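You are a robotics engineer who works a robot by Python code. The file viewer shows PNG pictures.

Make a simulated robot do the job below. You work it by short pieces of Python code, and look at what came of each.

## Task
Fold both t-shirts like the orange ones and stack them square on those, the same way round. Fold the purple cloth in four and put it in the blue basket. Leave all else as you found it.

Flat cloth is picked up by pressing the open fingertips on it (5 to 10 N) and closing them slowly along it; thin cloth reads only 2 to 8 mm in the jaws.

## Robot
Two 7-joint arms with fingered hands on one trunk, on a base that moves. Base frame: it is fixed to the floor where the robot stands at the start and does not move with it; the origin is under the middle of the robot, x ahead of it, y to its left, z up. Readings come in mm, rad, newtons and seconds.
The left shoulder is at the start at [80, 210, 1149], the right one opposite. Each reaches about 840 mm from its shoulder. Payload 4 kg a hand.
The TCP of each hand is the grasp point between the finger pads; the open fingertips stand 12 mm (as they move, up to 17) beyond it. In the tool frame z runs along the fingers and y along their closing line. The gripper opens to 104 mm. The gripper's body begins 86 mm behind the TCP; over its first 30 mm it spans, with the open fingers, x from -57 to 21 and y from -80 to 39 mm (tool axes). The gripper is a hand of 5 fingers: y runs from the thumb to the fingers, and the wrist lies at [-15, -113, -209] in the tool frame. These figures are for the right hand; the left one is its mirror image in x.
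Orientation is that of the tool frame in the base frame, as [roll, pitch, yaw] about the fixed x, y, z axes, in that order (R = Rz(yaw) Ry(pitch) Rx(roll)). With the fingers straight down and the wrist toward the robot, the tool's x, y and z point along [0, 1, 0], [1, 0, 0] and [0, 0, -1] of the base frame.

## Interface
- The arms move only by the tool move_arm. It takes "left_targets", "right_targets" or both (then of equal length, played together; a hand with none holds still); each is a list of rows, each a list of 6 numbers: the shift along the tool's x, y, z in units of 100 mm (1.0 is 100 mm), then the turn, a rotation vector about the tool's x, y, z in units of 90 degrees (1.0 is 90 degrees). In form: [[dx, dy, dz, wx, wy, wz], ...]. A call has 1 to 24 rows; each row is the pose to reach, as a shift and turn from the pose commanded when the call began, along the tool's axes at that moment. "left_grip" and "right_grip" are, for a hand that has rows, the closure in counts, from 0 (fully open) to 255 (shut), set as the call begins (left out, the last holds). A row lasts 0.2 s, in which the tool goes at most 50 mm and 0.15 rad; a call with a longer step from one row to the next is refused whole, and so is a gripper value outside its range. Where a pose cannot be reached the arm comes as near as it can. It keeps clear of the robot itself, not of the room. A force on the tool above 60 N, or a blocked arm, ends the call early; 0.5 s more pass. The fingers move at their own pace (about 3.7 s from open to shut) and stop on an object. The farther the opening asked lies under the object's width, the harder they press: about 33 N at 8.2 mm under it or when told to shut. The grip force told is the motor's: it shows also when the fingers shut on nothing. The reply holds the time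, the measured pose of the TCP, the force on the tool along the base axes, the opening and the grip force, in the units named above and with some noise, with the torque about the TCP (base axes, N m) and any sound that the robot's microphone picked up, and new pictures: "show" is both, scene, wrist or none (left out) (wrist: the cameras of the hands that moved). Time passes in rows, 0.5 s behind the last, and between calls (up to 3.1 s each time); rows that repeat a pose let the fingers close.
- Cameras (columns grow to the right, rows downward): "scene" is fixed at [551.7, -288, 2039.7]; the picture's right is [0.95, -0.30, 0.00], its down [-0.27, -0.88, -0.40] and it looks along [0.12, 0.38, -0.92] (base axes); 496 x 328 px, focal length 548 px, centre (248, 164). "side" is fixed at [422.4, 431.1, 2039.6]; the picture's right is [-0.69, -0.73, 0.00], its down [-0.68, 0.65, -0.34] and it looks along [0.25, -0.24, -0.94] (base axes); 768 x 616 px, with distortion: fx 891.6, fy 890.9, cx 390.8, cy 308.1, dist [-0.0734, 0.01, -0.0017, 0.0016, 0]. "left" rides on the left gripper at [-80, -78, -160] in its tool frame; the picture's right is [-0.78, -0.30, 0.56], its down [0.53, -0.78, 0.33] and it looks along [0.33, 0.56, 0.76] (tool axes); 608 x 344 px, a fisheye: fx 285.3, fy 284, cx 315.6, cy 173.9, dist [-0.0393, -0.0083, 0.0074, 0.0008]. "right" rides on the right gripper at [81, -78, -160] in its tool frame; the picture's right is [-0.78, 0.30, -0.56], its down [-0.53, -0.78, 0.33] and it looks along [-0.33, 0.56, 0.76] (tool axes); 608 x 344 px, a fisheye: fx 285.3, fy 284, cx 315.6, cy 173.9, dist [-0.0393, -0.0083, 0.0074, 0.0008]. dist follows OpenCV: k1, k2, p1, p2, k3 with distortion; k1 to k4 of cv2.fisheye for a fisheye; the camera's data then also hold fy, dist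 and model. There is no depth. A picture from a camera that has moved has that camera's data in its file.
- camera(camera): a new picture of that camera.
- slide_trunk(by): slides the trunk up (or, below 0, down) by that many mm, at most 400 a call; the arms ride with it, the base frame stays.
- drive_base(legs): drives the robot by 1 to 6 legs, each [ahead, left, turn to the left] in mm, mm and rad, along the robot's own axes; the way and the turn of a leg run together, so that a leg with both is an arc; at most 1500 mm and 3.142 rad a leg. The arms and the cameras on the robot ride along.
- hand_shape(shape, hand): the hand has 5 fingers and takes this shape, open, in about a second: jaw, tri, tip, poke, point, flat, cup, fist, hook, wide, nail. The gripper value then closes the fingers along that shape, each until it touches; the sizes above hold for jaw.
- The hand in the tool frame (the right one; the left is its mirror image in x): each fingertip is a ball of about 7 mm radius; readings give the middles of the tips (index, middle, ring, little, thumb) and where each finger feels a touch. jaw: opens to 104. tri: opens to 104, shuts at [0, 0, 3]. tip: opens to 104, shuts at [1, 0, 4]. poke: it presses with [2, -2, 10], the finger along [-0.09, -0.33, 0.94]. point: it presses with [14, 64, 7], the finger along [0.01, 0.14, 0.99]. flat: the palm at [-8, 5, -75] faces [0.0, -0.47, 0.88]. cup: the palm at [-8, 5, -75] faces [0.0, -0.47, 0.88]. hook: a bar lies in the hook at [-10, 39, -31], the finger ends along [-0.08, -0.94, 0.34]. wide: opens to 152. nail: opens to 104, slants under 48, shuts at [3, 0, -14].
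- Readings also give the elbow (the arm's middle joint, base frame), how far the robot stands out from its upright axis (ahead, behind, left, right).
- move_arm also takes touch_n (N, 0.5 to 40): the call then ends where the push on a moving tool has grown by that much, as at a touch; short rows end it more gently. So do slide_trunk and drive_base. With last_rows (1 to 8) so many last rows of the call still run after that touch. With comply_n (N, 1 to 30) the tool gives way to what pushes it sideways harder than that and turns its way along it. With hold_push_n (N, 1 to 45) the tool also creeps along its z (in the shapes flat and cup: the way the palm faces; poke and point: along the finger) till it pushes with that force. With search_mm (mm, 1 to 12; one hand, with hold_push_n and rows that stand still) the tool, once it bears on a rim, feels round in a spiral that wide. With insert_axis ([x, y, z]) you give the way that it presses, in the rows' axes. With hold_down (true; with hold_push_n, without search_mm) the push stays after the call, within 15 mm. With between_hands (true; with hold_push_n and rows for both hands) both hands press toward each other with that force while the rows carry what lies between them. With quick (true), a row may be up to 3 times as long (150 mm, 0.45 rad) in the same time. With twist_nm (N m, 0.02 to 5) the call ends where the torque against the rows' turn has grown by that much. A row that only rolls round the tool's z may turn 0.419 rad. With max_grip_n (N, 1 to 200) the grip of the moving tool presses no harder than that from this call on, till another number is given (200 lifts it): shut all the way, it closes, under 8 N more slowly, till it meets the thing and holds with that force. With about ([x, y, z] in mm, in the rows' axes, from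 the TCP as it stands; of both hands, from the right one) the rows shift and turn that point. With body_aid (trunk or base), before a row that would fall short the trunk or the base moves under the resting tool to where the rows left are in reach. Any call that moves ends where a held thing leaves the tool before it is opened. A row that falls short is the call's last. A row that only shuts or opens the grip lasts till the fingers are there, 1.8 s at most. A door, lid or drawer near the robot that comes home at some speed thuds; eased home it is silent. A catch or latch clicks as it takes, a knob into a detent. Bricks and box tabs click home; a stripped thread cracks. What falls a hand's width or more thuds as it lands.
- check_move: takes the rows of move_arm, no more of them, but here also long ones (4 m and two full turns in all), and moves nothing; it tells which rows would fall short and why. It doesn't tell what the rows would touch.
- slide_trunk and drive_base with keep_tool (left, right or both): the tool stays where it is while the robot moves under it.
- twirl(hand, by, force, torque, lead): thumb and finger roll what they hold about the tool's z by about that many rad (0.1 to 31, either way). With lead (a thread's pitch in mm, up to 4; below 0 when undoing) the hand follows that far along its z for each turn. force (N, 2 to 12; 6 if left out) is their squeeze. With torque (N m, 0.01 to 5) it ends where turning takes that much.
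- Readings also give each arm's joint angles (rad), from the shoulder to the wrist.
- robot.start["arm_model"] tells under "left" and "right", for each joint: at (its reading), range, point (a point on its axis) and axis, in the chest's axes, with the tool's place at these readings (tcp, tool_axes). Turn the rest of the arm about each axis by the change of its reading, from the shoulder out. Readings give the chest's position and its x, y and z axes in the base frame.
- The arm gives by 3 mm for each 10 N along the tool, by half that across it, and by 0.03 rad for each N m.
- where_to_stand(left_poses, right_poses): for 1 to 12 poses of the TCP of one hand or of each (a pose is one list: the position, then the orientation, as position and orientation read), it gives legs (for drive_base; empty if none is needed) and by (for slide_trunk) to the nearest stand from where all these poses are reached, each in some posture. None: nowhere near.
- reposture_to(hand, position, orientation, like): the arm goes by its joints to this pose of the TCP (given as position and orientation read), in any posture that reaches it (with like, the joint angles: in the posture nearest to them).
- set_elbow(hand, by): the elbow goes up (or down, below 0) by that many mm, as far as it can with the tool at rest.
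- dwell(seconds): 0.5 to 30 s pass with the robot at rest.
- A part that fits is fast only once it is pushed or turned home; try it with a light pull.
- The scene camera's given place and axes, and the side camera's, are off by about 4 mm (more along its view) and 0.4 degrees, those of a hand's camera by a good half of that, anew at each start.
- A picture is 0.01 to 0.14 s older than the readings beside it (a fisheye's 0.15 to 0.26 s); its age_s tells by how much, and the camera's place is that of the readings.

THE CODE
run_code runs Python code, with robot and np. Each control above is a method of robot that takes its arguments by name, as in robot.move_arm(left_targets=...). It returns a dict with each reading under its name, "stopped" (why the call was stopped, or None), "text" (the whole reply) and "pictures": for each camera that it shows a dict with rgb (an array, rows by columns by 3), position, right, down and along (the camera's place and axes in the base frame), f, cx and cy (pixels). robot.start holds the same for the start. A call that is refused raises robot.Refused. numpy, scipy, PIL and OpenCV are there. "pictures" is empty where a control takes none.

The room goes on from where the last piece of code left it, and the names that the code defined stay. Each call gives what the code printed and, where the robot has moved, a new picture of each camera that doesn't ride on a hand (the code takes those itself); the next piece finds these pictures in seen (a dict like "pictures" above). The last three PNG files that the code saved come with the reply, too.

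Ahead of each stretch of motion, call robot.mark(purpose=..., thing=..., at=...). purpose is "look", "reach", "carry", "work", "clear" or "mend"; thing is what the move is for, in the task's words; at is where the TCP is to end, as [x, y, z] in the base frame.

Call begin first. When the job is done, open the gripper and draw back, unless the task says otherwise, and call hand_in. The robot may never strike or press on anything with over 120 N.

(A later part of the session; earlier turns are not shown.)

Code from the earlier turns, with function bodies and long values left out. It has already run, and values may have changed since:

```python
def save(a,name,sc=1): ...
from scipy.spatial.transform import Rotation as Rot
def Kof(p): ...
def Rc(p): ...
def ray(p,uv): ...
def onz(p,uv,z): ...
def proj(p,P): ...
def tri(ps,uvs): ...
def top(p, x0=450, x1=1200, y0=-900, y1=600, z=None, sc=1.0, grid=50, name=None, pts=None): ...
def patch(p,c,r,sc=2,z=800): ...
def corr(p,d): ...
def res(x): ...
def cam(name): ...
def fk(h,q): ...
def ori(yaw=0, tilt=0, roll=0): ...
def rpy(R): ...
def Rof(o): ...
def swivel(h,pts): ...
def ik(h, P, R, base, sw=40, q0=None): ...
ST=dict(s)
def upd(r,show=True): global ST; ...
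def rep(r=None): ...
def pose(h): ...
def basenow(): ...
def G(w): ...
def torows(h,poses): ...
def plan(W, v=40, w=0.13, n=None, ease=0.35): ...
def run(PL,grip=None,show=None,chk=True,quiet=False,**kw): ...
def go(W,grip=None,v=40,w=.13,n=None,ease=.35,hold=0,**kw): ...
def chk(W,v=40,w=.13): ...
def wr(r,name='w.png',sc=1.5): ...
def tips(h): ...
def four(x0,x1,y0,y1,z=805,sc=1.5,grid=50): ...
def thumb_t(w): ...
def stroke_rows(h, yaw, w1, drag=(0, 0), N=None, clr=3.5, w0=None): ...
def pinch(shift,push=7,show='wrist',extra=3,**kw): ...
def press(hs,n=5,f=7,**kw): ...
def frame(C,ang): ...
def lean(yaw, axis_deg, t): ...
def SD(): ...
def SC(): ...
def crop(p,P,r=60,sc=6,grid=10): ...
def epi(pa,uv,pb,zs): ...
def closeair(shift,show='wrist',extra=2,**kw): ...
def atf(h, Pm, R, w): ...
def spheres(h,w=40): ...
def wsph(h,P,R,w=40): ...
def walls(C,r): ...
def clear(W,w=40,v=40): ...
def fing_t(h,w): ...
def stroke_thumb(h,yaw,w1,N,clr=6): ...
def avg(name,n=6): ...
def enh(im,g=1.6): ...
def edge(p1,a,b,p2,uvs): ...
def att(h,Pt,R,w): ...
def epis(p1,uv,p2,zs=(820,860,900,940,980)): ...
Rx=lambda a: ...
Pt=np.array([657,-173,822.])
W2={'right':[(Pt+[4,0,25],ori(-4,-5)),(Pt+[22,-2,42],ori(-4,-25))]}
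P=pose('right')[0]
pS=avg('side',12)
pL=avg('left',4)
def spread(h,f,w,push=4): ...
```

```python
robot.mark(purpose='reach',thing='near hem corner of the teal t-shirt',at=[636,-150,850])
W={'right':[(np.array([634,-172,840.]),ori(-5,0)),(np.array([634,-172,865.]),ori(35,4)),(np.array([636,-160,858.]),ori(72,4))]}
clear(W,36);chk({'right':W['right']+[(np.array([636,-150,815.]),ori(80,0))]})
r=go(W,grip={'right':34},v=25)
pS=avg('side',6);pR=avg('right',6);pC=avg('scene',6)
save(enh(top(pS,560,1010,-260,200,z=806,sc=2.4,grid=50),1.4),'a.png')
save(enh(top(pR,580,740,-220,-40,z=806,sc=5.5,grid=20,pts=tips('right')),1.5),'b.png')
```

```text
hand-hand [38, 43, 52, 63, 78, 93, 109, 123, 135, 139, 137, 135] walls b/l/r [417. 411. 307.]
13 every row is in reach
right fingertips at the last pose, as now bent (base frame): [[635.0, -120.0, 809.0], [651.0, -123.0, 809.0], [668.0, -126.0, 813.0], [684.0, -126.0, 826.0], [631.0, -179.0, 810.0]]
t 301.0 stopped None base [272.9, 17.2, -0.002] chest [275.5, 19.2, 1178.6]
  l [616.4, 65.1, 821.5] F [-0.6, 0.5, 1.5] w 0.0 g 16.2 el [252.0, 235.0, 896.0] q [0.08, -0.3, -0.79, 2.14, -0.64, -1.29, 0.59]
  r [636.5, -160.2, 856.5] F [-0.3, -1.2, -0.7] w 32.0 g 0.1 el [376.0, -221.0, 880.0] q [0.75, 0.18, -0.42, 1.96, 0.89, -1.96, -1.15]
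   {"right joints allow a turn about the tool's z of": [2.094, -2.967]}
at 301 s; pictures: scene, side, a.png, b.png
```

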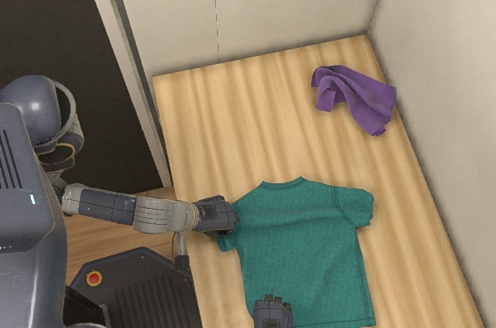

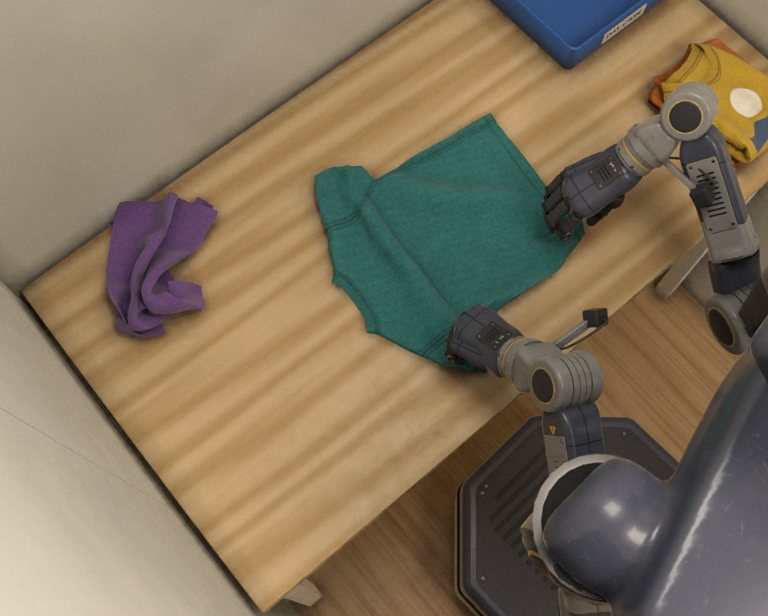

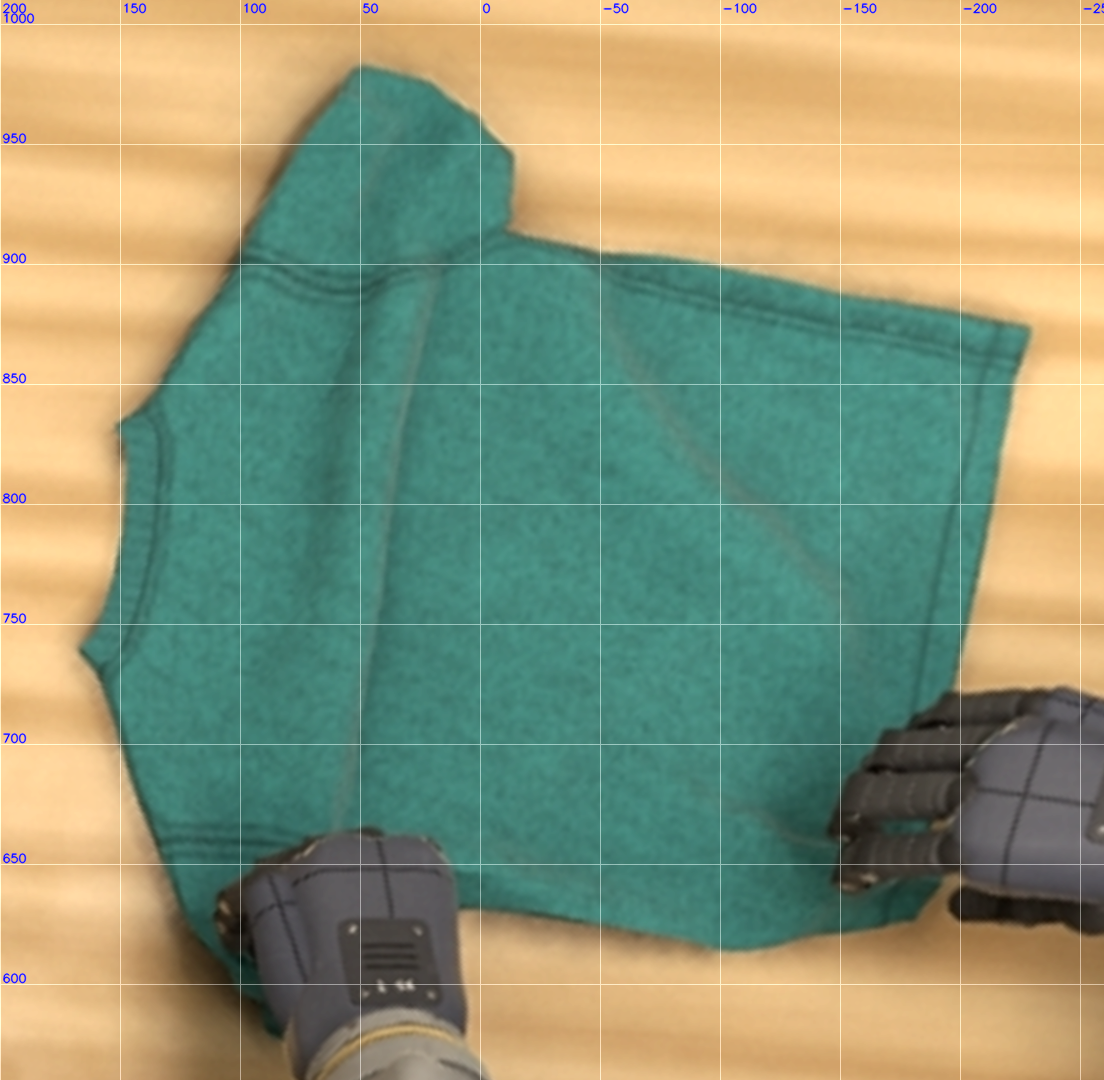

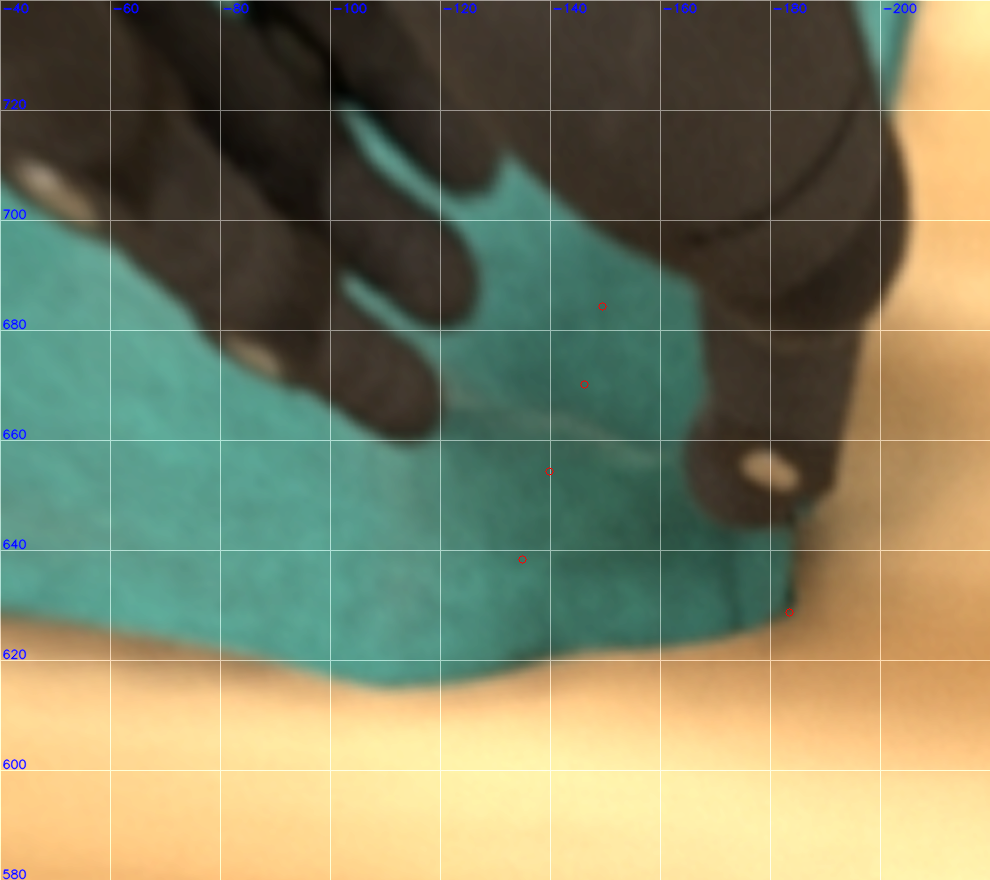

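```python
C0=np.array([768,-28,0.]);AX=82
av=np.array([np.cos(np.radians(AX)),np.sin(np.radians(AX)),0]);nv=np.array([av[1],-av[0],0])
def na(P): d=np.array(P,float)-C0;return round(float(d@nv),1),round(float(d@av),1)
def Pna(n,a,z): return C0+n*nv+a*av+[0,0,z]
def arc(P0,R0_,n1,z1,h,rot,K=6,da=0,yaw=0):
    # from P0 over to n1 (shirt frame), apex h above the chord; rot: deg about the axis (fingers swing back toward the fold)
    n0,a0=na(P0);s=np.sign(n1-n0);out=[]
    for k in range(1,K+1):
        u=k/K;th=np.pi*u
        n=n0+(n1-n0)*(1-np.cos(th))/2;z=P0[2]+(z1-P0[2])*u+h*np.sin(th)
        R=Rot.from_rotvec(av*s*np.radians(rot*min(1,u*1.15))).as_matrix()@Rot.from_euler('z',yaw*u,degrees=True).as_matrix()@R0_
        out.append((Pna(n,a0+da*u,z),R))
    return out
Rh=ori(94);Ph=att('right',(631,-176,0),Rh,32)[0];Ph[2]=817
Pe=Ph+Rh[:,1]*19;Pe[2]=813
print(Ph,na(Pe),na(pose('left')[0]))
WF={'left':arc(pose('left')[0],pose('left')[1],-12,830,55,40),'right':arc(Pe,Rh,-44,826,30,40,yaw=-12)}
print([w[1][:,2].round(2) for w in (WF['left'][-1],WF['right'][-1])])
T={'left':[pose('left')]+WF['left'],'right':[(Pe,Rh)]+WF['right']};chk(T);clear(T,10)
```

```text
[ 629.326 -152.058  817.   ] (-124.0, -123.6) (-163.1, 71.1)
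[array([-0.55,  0.09, -0.83]), array([-0.64,  0.09, -0.77])]
10 every row is in reach
left fingertips at the last pose, as now bent (base frame): [[767.0, 43.0, 824.0], [767.0, 56.0, 825.0], [767.0, 72.0, 832.0], [775.0, 86.0, 843.0], [756.0, 46.0, 832.0]]
right fingertips at the last pose, as now bent (base frame): [[703.0, -119.0, 826.0], [716.0, -121.0, 815.0], [731.0, -123.0, 807.0], [750.0, -124.0, 808.0], [701.0, -169.0, 823.0]]
hand-hand [129, 124, 120, 118, 119, 116, 111, 106, 101, 92] walls b/l/r [217. 412. 318.]
at 301 s; pictures: scene, side
```

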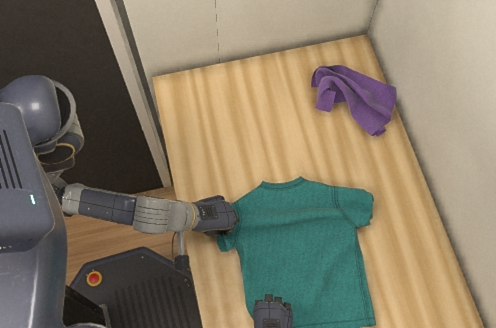

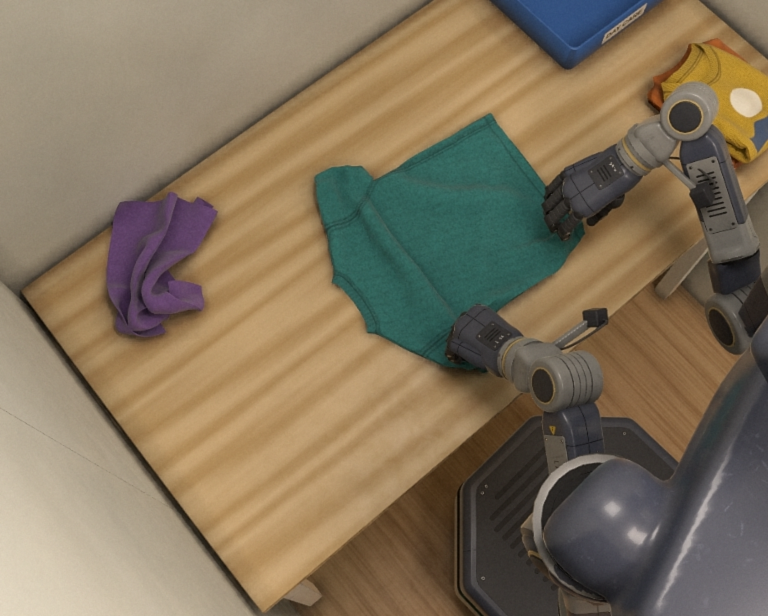

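```python
robot.mark(purpose='reach',thing='near hem corner of the teal t-shirt',at=Ph.tolist())
r=go({'right':[(Ph+[0,0,18],Rh),(Ph,Rh)]},v=16,quiet=True)
r=press(['right'],n=5,f=7)
r=pinch({'right':0.8},push=7,show=None,max_grip_n=16)
print(ST['right_fingertips'],na(pose('right')[0]))
save(enh(crop(avg('left',4),(640,-135,810),r=60,sc=8),1.7),'b.png');save(enh(crop(avg('right',4),(640,-140,810),r=80,sc=6),1.8),'a.png')
```

```text
t 303.9 stopped None base [272.9, 17.2, -0.002] chest [275.0, 19.4, 1178.3]
  l [616.1, 65.4, 821.8] F [-1.2, 0.6, 2.3] w 0.0 g 17.0 el [252.0, 235.0, 895.0] q [0.08, -0.3, -0.79, 2.14, -0.64, -1.29, 0.59]
  r [628.6, -151.6, 813.3] F [1.2, -0.4, 7.1] w 32.8 g 0.2 el [385.0, -248.0, 885.0] q [0.88, 0.26, -0.74, 1.79, 0.9, -1.98, -1.42]
   {"right joints allow a turn about the tool's z of": [1.396, -2.793]}
t 306.2 stopped None base [272.9, 17.2, -0.002] chest [275.3, 19.3, 1178.3]
  l [616.3, 65.3, 821.9] F [-1.2, 0.7, 2.3] w 0.0 g 15.8 el [252.0, 235.0, 895.0] q [0.08, -0.3, -0.8, 2.14, -0.64, -1.29, 0.59]
  r [627.7, -136.9, 813.6] F [0.1, 0.3, 4.5] w 0.0 g 16.3 el [384.0, -244.0, 884.0] q [0.85, 0.25, -0.76, 1.81, 0.89, -1.96, -1.39]
   {"right joints allow a turn about the tool's z of": [1.396, -2.793]}
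[[9.9, 0.1, 2.6], [-11.3, 3.0, 3.7], [-28.3, -1.0, 1.3], [-43.6, 2.1, -12.0], [-1.2, -8.2, 3.5]] (-123.8, -127.4)
at 306 s; pictures: scene, side, b.png, a.png
```

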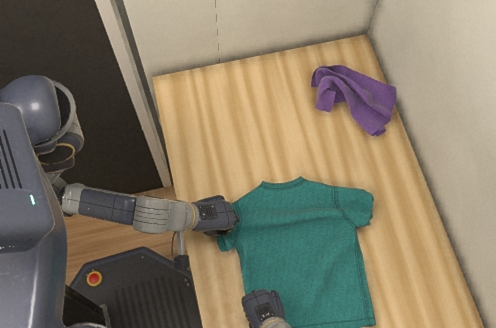

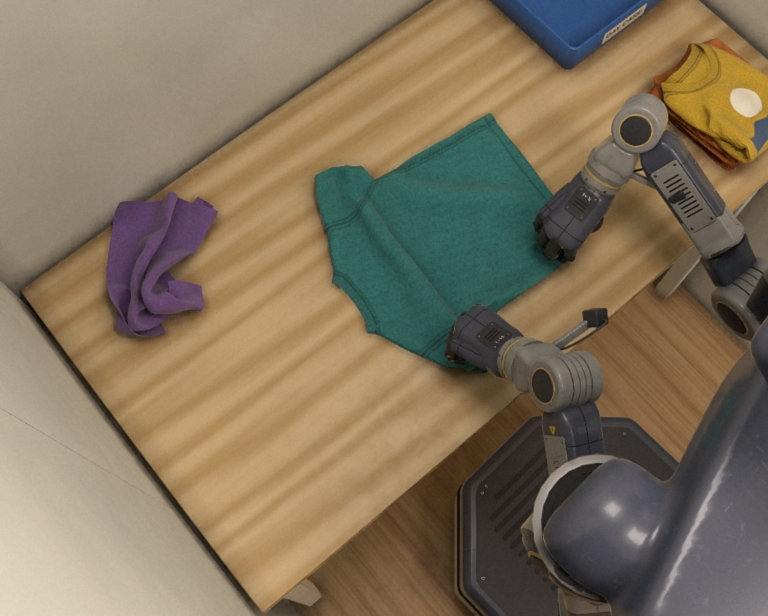

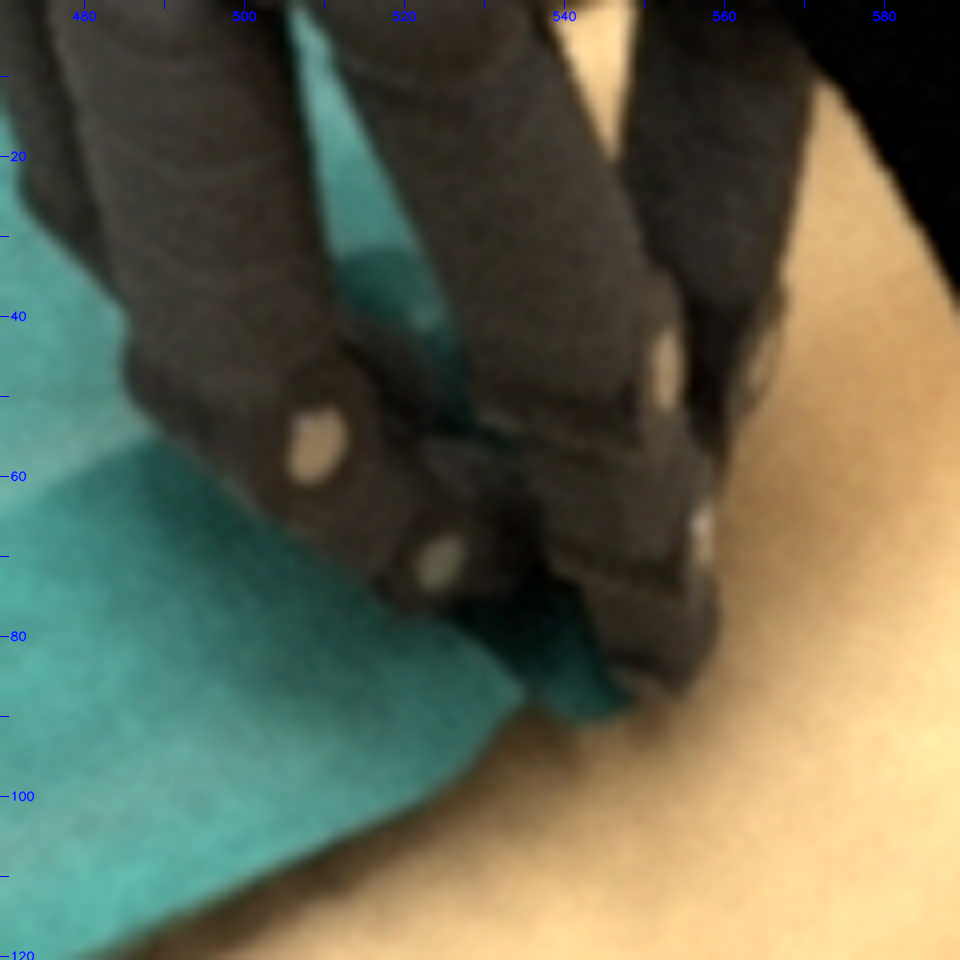

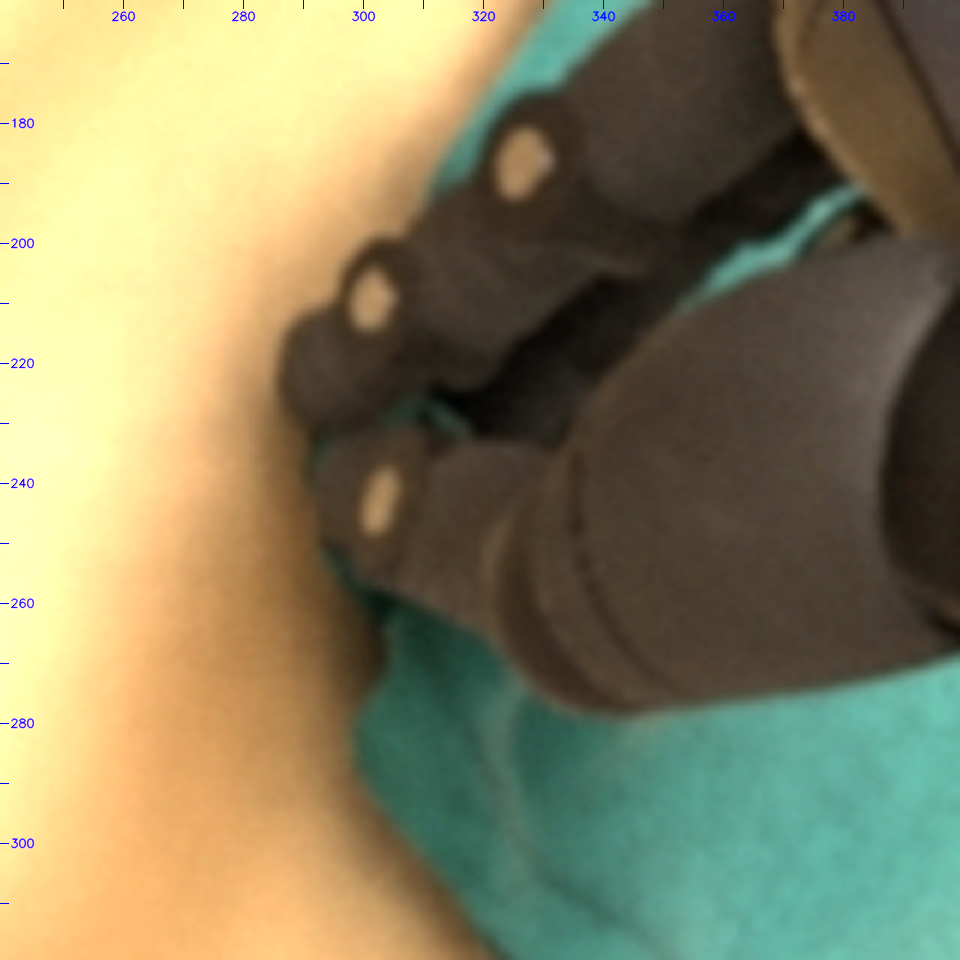

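```python
WF={'left':arc(*pose('left'),-12,830,55,38),'right':arc(*pose('right'),-42,831,28,32,yaw=-12,da=-4)}
robot.mark(purpose='work',thing='teal t-shirt',at=WF['right'][-1][0].tolist())
r=go(WF,v=16)
print(ST['right_fingertips'],ST['left_fingertips'])
four(560,1010,-260,200,z=808,sc=1.7)
```

```text
t 309.3 stopped None base [272.9, 17.2, -0.002] chest [277.6, 18.8, 1178.2]
  l [766.7, 44.0, 830.0] F [-0.8, 2.1, 1.7] w 0.0 g 16.1 el [560.9, 220.0, 961.0] q [-0.1, 0.82, -0.59, 1.18, 0.3, -1.85, 0.6]
  r [708.5, -152.6, 829.7] F [-3.5, 0.9, 0.0] w 0.0 g 15.9 el [518.0, -335.0, 972.0] q [0.65, 0.85, -0.96, 1.04, 1.47, -1.85, -0.97]
   {"left joints allow a turn about the tool's z of": [1.745, -1.222], "right joints allow a turn about the tool's z of": [3.665, -0.698]}
[[10.9, -0.8, 3.0], [-11.2, 4.2, 3.8], [-28.3, -1.0, 1.3], [-43.6, 2.1, -12.0], [-1.2, -8.2, 3.5]] [[-2.4, 4.3, 4.5], [10.8, 3.8, 4.0], [27.0, -0.2, -0.4], [41.7, 1.3, -10.6], [1.4, -8.9, 3.8]]
at 309 s; pictures: scene, side, t1.png, t2.png
```

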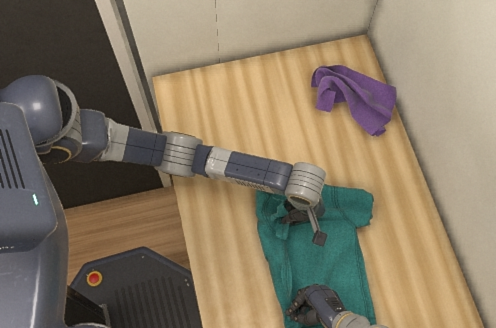

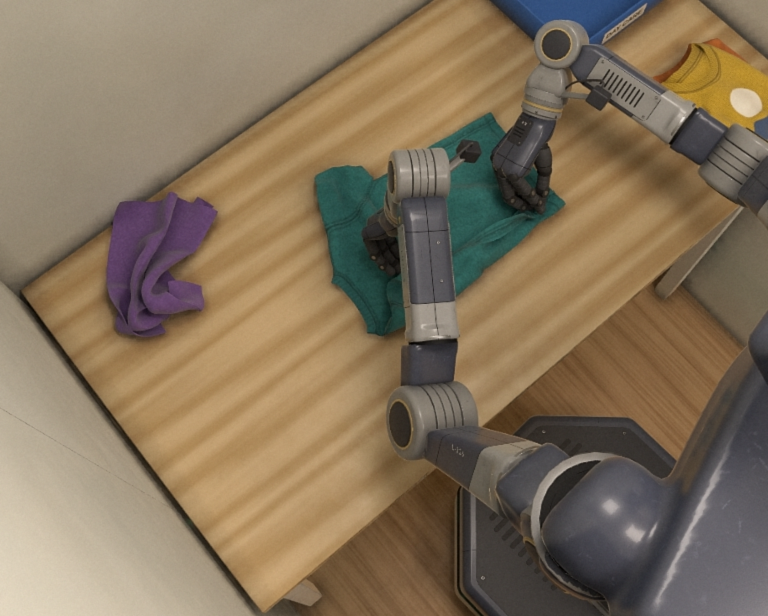

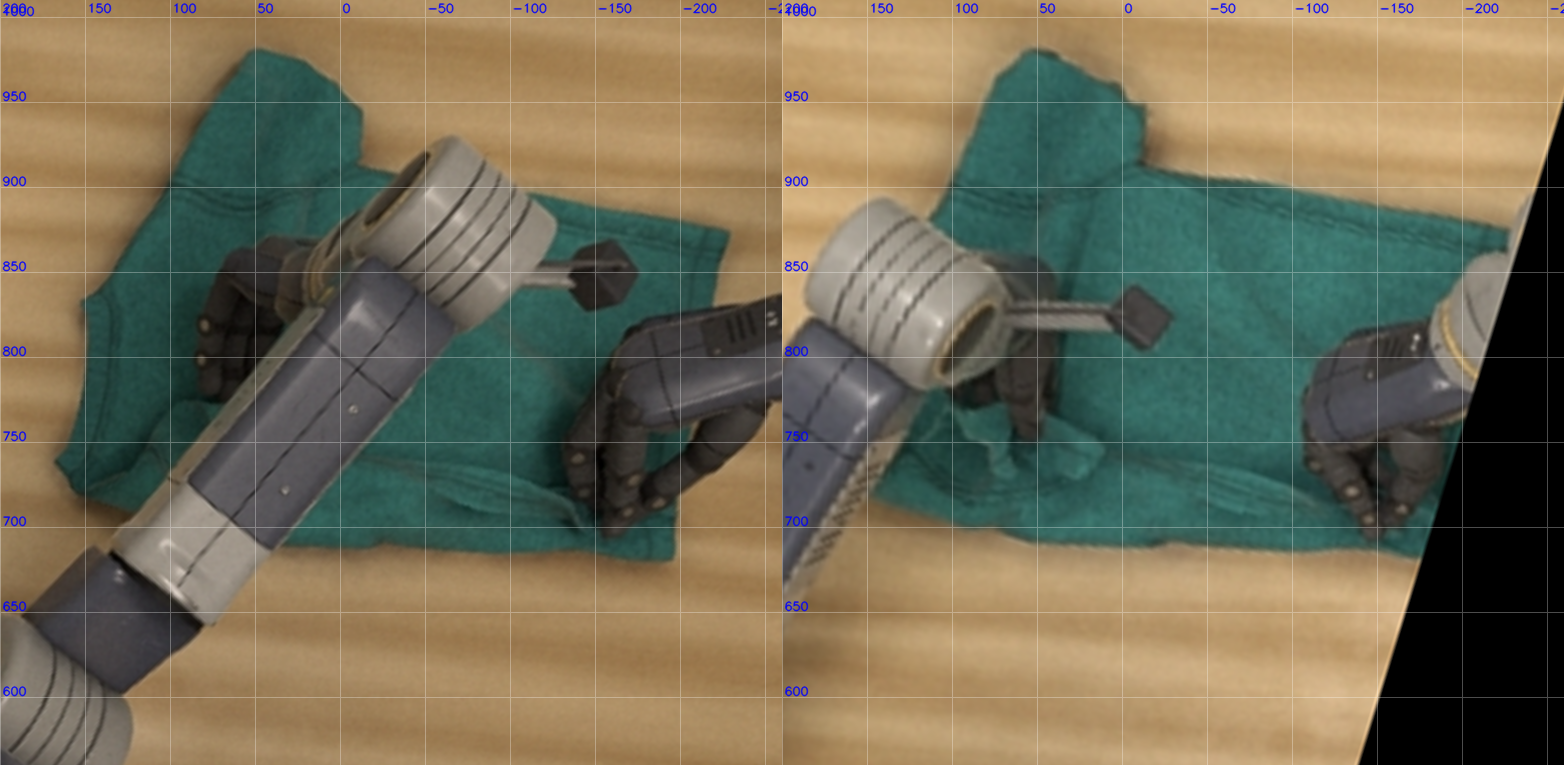

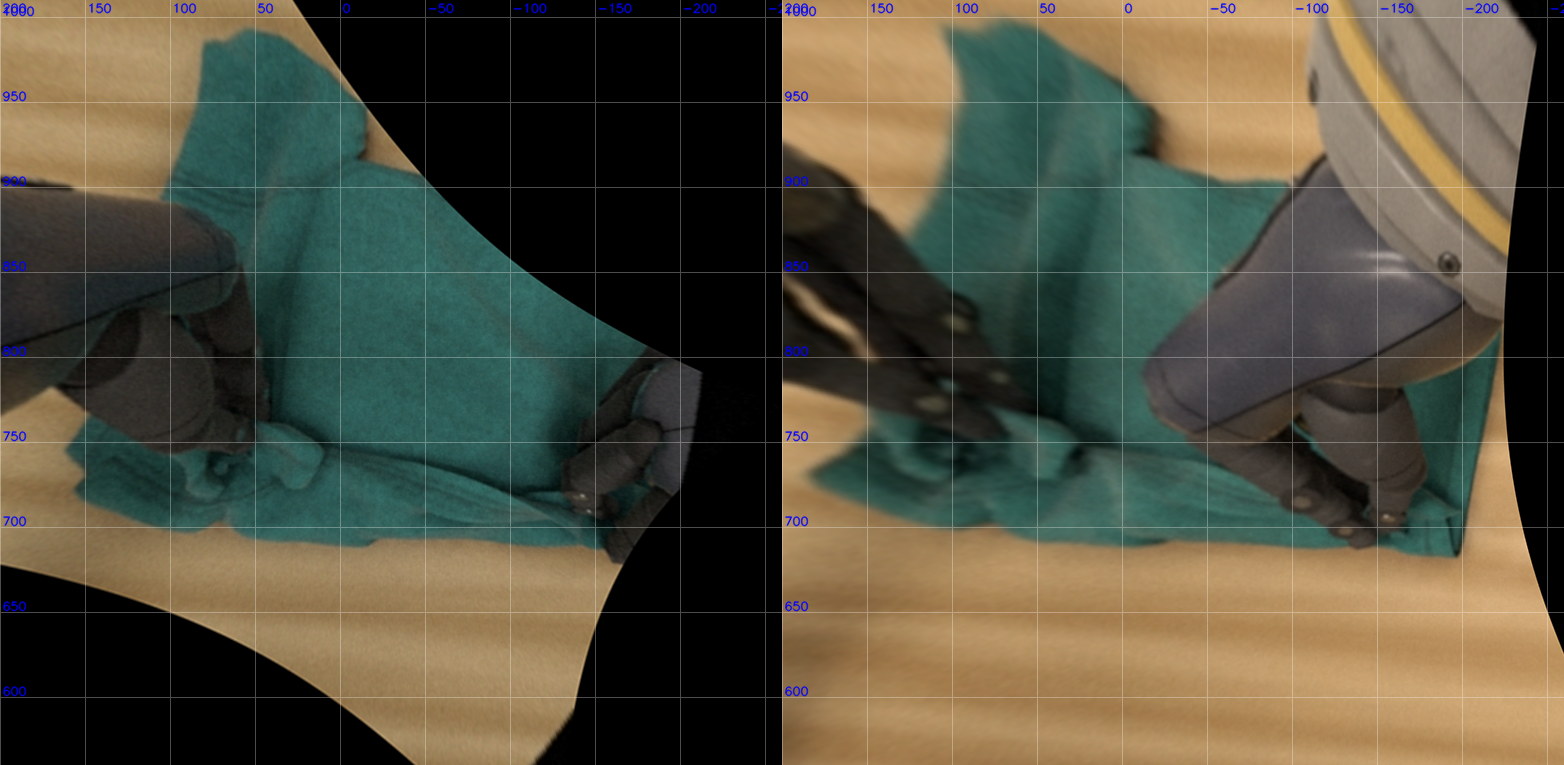

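```python
pR=avg('right',8);pL=avg('left',8)
save(enh(crop(pR,(700,-160,815),r=75,sc=7),1.8),'a.png');save(enh(crop(pL,(710,-120,815),r=70,sc=7),1.8),'b.png');print(pR['position'],pL['position'])
save(enh(crop(avg('side',8),(700,-160,815),r=55,sc=9),1.8),'c.png')
```

```text
[ 713.8 -232.  1007.7] [779.5 -52.6 999.9]
at 309 s; pictures: a.png, b.png, c.png
```

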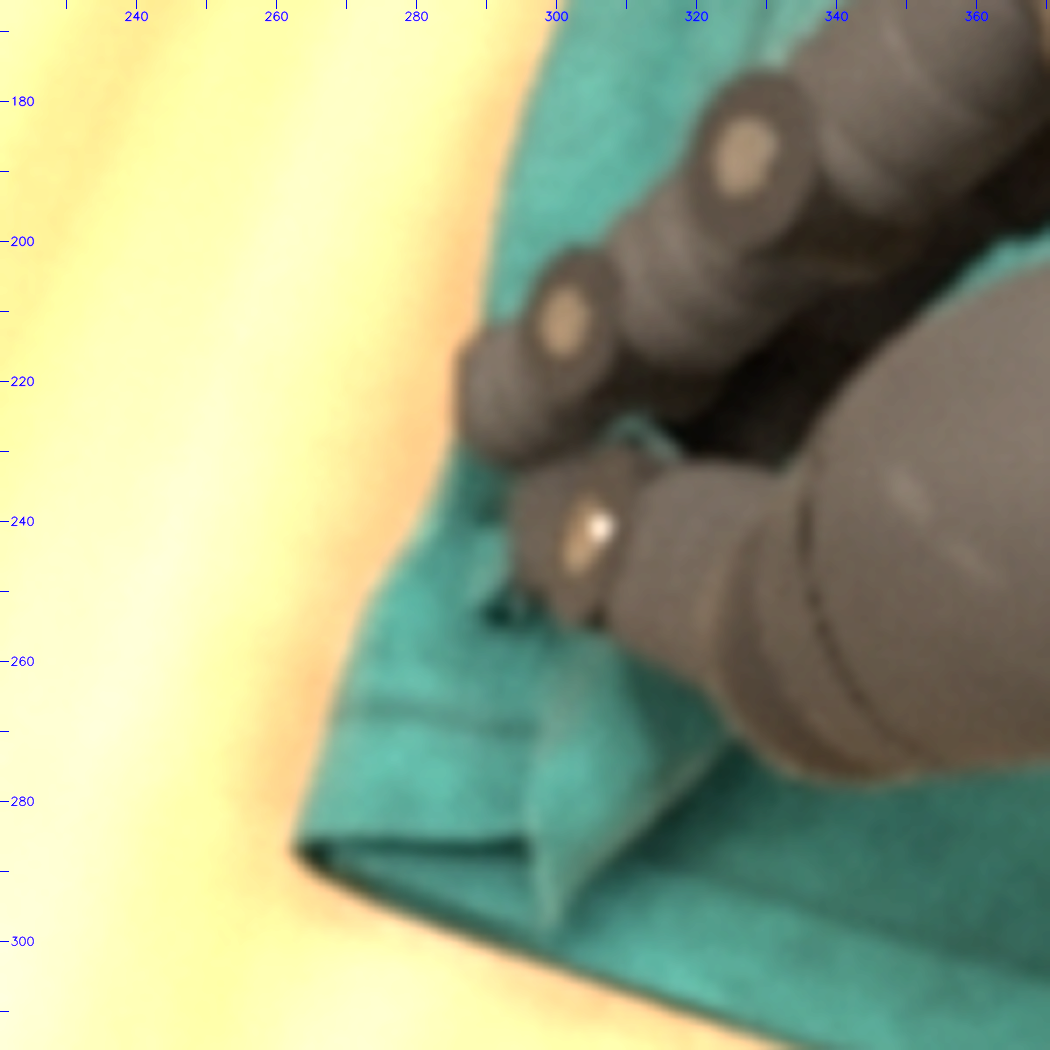

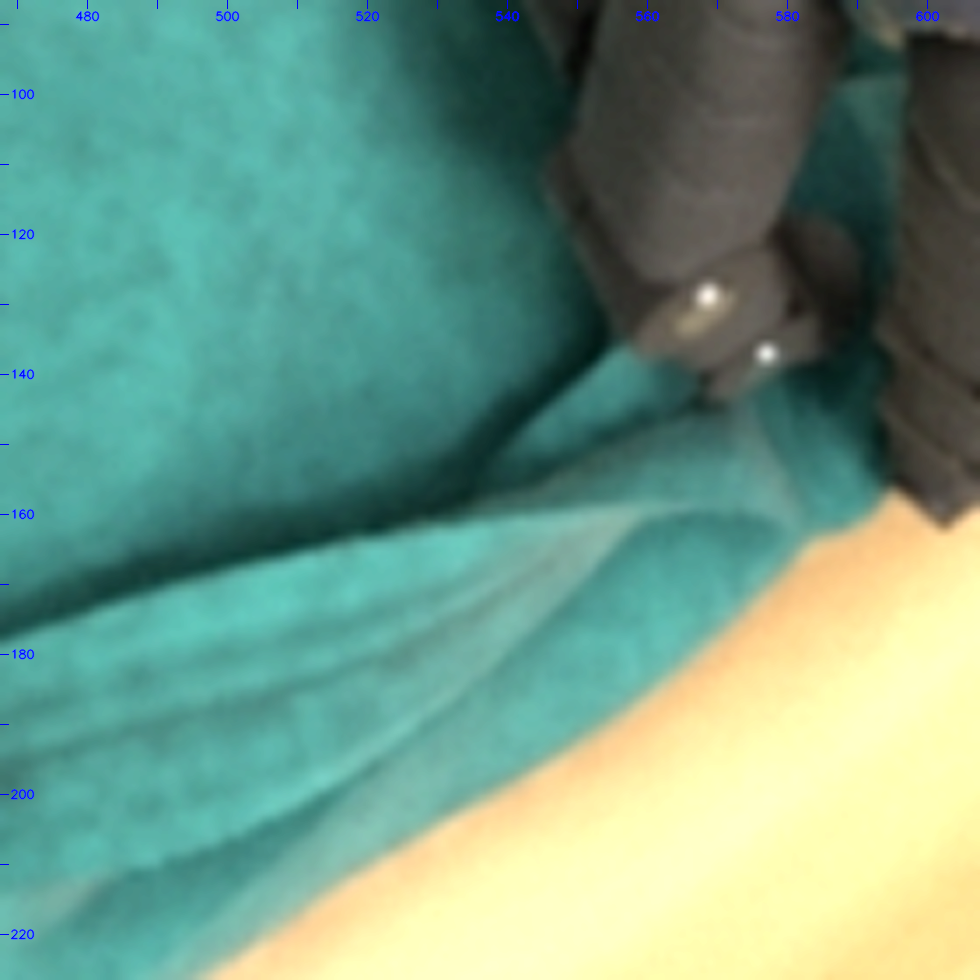

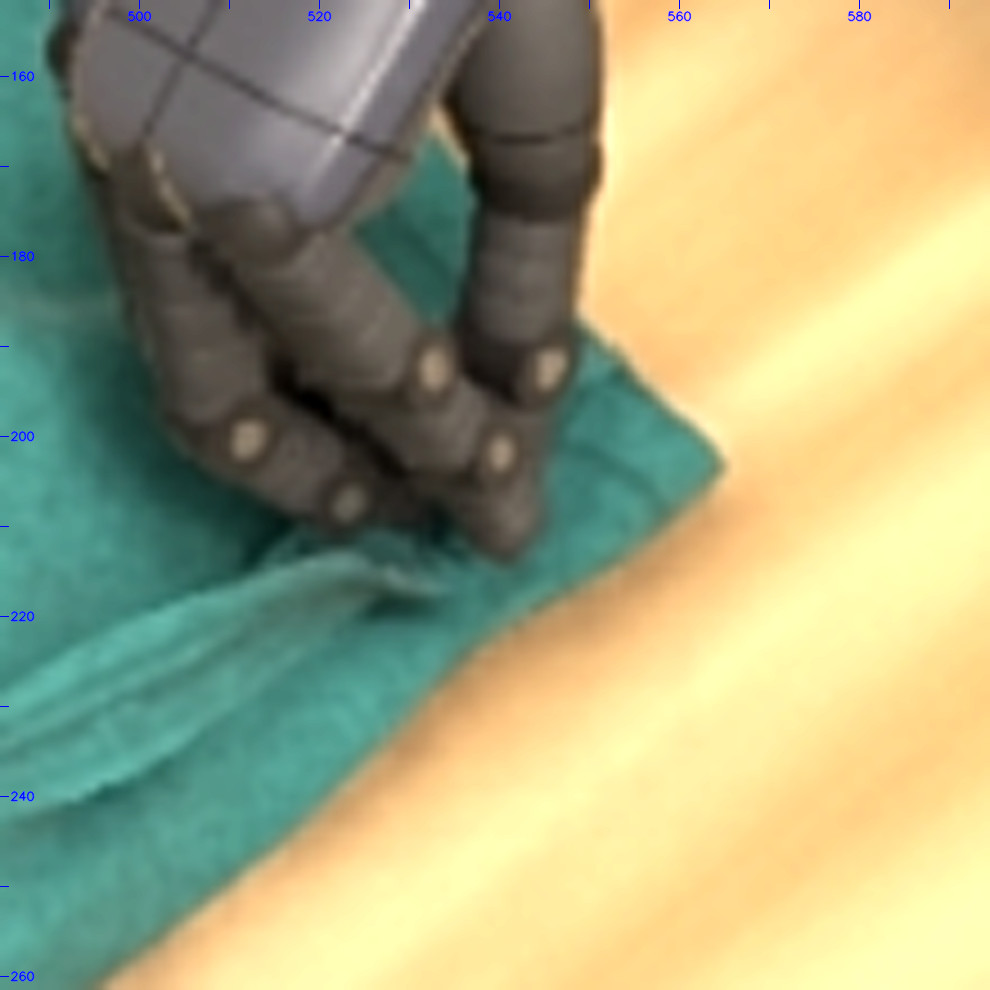

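```python
Pl,Rl=pose('left');Pr,Rr=pose('right')
r=go({'right':[(Pr-8*nv+[0,0,6],Rr),(Pr-18*nv+[0,0,1],Rr)]},v=8,quiet=True)
robot.mark(purpose='clear',thing='teal t-shirt',at=(Pr+[20,-10,60]).tolist())
Pr,Rr=pose('right')
r=go({'left':[(Pl+8*nv+[0,0,6],Rl)],'right':[(Pr-4*av+[0,0,3],Rr)]},grip={'left':24,'right':24},n=5,quiet=True)
W={'left':[(Pl+22*nv+[0,0,22],Rl),(Pl+25*nv+[0,0,70],ori(-5,-15))],'right':[(Pr+14*nv-6*av+[0,0,18],Rr),(Pr+25*nv-20*av+[0,0,70],lean(75,172,12))]}
clear(W,24)
r=go(W,v=22)
four(620,1010,-260,200,z=810,sc=1.7)
```

```text
hand-hand [100, 103, 106, 108] walls b/l/r [245. 418. 308.]
t 314.1 stopped None base [272.9, 17.2, -0.002] chest [277.1, 18.8, 1178.3]
  l [792.2, 40.8, 900.6] F [-1.8, 1.1, 0.3] w 25.2 g 0.1 el [563.0, 236.0, 963.0] q [-0.02, 0.83, -0.61, 1.45, 0.28, -1.81, 0.57]
  r [711.8, -173.1, 901.7] F [-1.4, 1.3, 0.8] w 24.5 g 0.1 el [480.0, -364.0, 967.0] q [0.87, 0.83, -0.94, 1.55, 1.37, -1.79, -0.79]
   {"left joints allow a turn about the tool's z of": [2.094, -0.524], "right joints allow a turn about the tool's z of": [1.745, -2.269]}
at 314 s; pictures: scene, side, t1.png, t2.png
```

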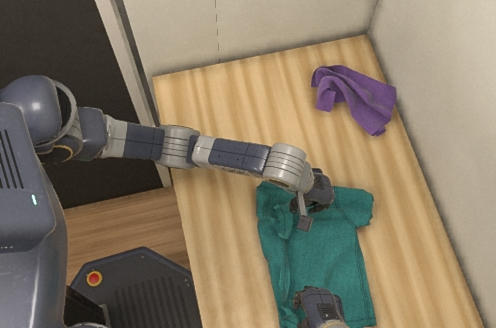

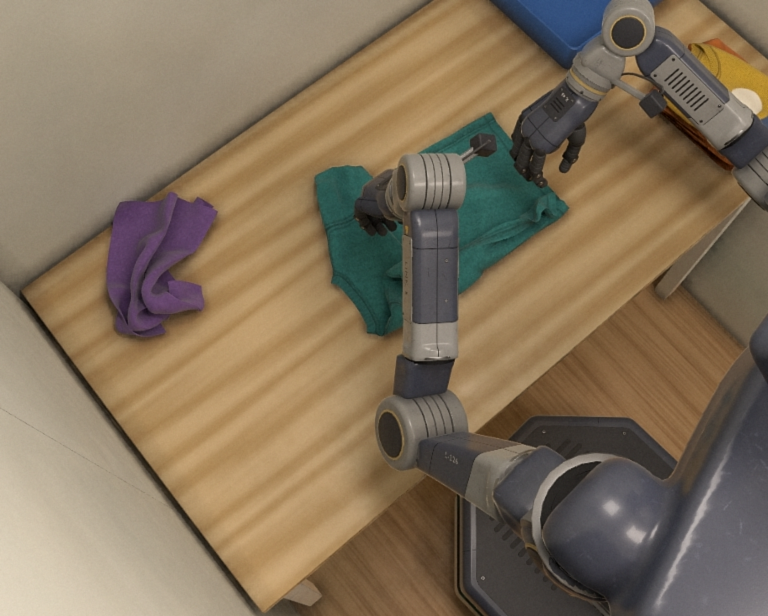

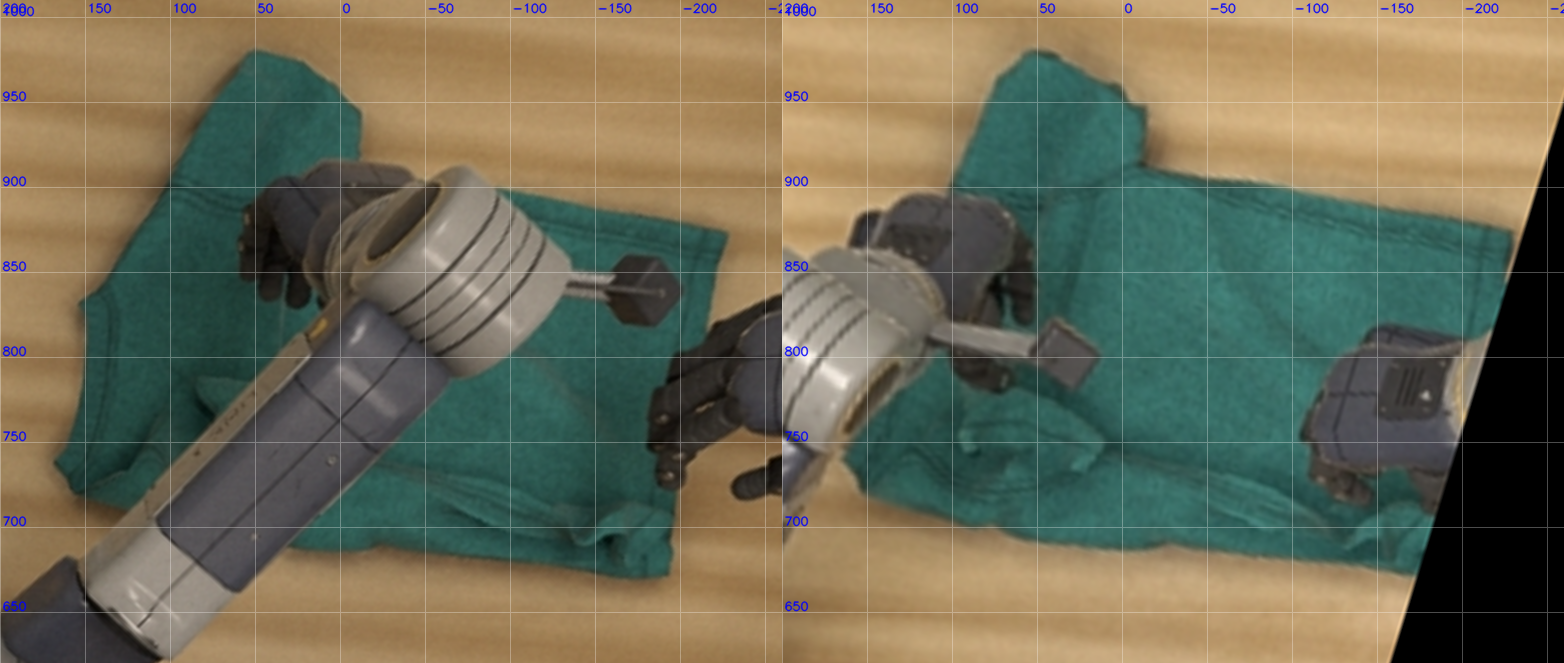

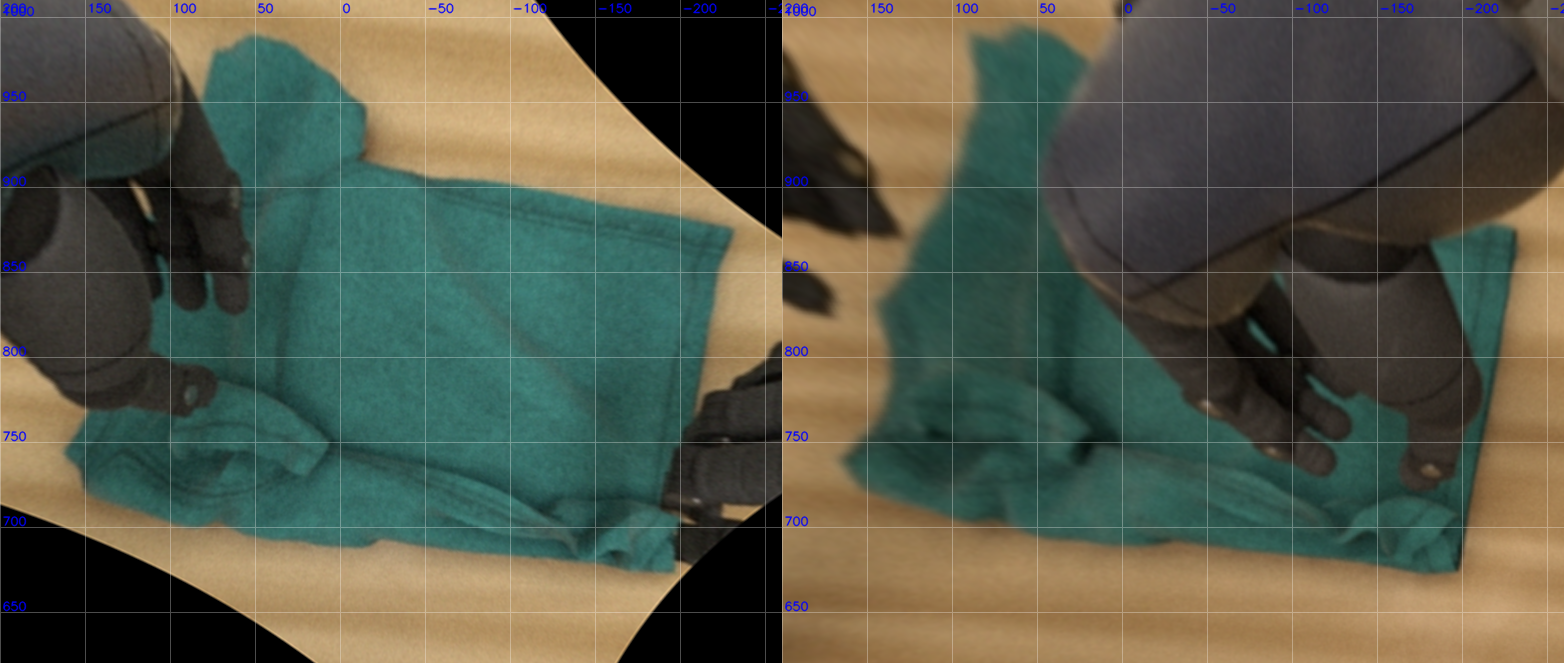

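```python
RLb=ori(-8,4);RRb=ori(82,0)
def fl(x,y,z): return atf('left',(x,y,z),RLb,20)
Lw=[fl(735,62,860),fl(716,64,830),fl(722,63,822),fl(770,57,822),fl(835,48,822),fl(870,44,850)]
Rw=[(np.array([660,-164,865.]),RRb),(np.array([640,-160,833.]),RRb),(np.array([646,-161,825.]),RRb),(np.array([690,-167,824.5]),RRb),(np.array([742,-174,823.]),RRb),(np.array([775,-180,855.]),RRb)]
W={'left':Lw,'right':Rw};clear(W,20,v=22)
robot.mark(purpose='work',thing='folded side of the teal t-shirt',at=Rw[-1][0].tolist())
r=go(W,grip={'left':20,'right':16},v=20)
four(620,1010,-260,200,z=810,sc=1.7)
```

```text
hand-hand [107, 107, 108, 109, 109, 109, 109, 108, 107, 105, 104, 104, 103, 103] walls b/l/r [235. 400. 308.]
t 317.7 stopped None base [272.9, 17.2, -0.002] chest [277.5, 18.8, 1178.0]
  l [851.9, 35.4, 852.7] F [-1.0, 0.4, -0.9] w 19.8 g 0.0 el [524.0, 257.0, 931.0] q [0.08, 0.66, -0.74, 1.45, 0.07, -1.32, 0.56]
  r [774.9, -179.7, 855.0] F [-0.5, 1.4, 2.0] w 16.2 g 0.1 el [494.0, -358.0, 971.0] q [0.8, 0.85, -0.97, 1.35, 1.3, -1.6, -1.16]
   {"left joints allow a turn about the tool's z of": [2.269, -1.92], "right joints allow a turn about the tool's z of": [2.443, -2.094]}
at 318 s; pictures: scene, side, t1.png, t2.png
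```

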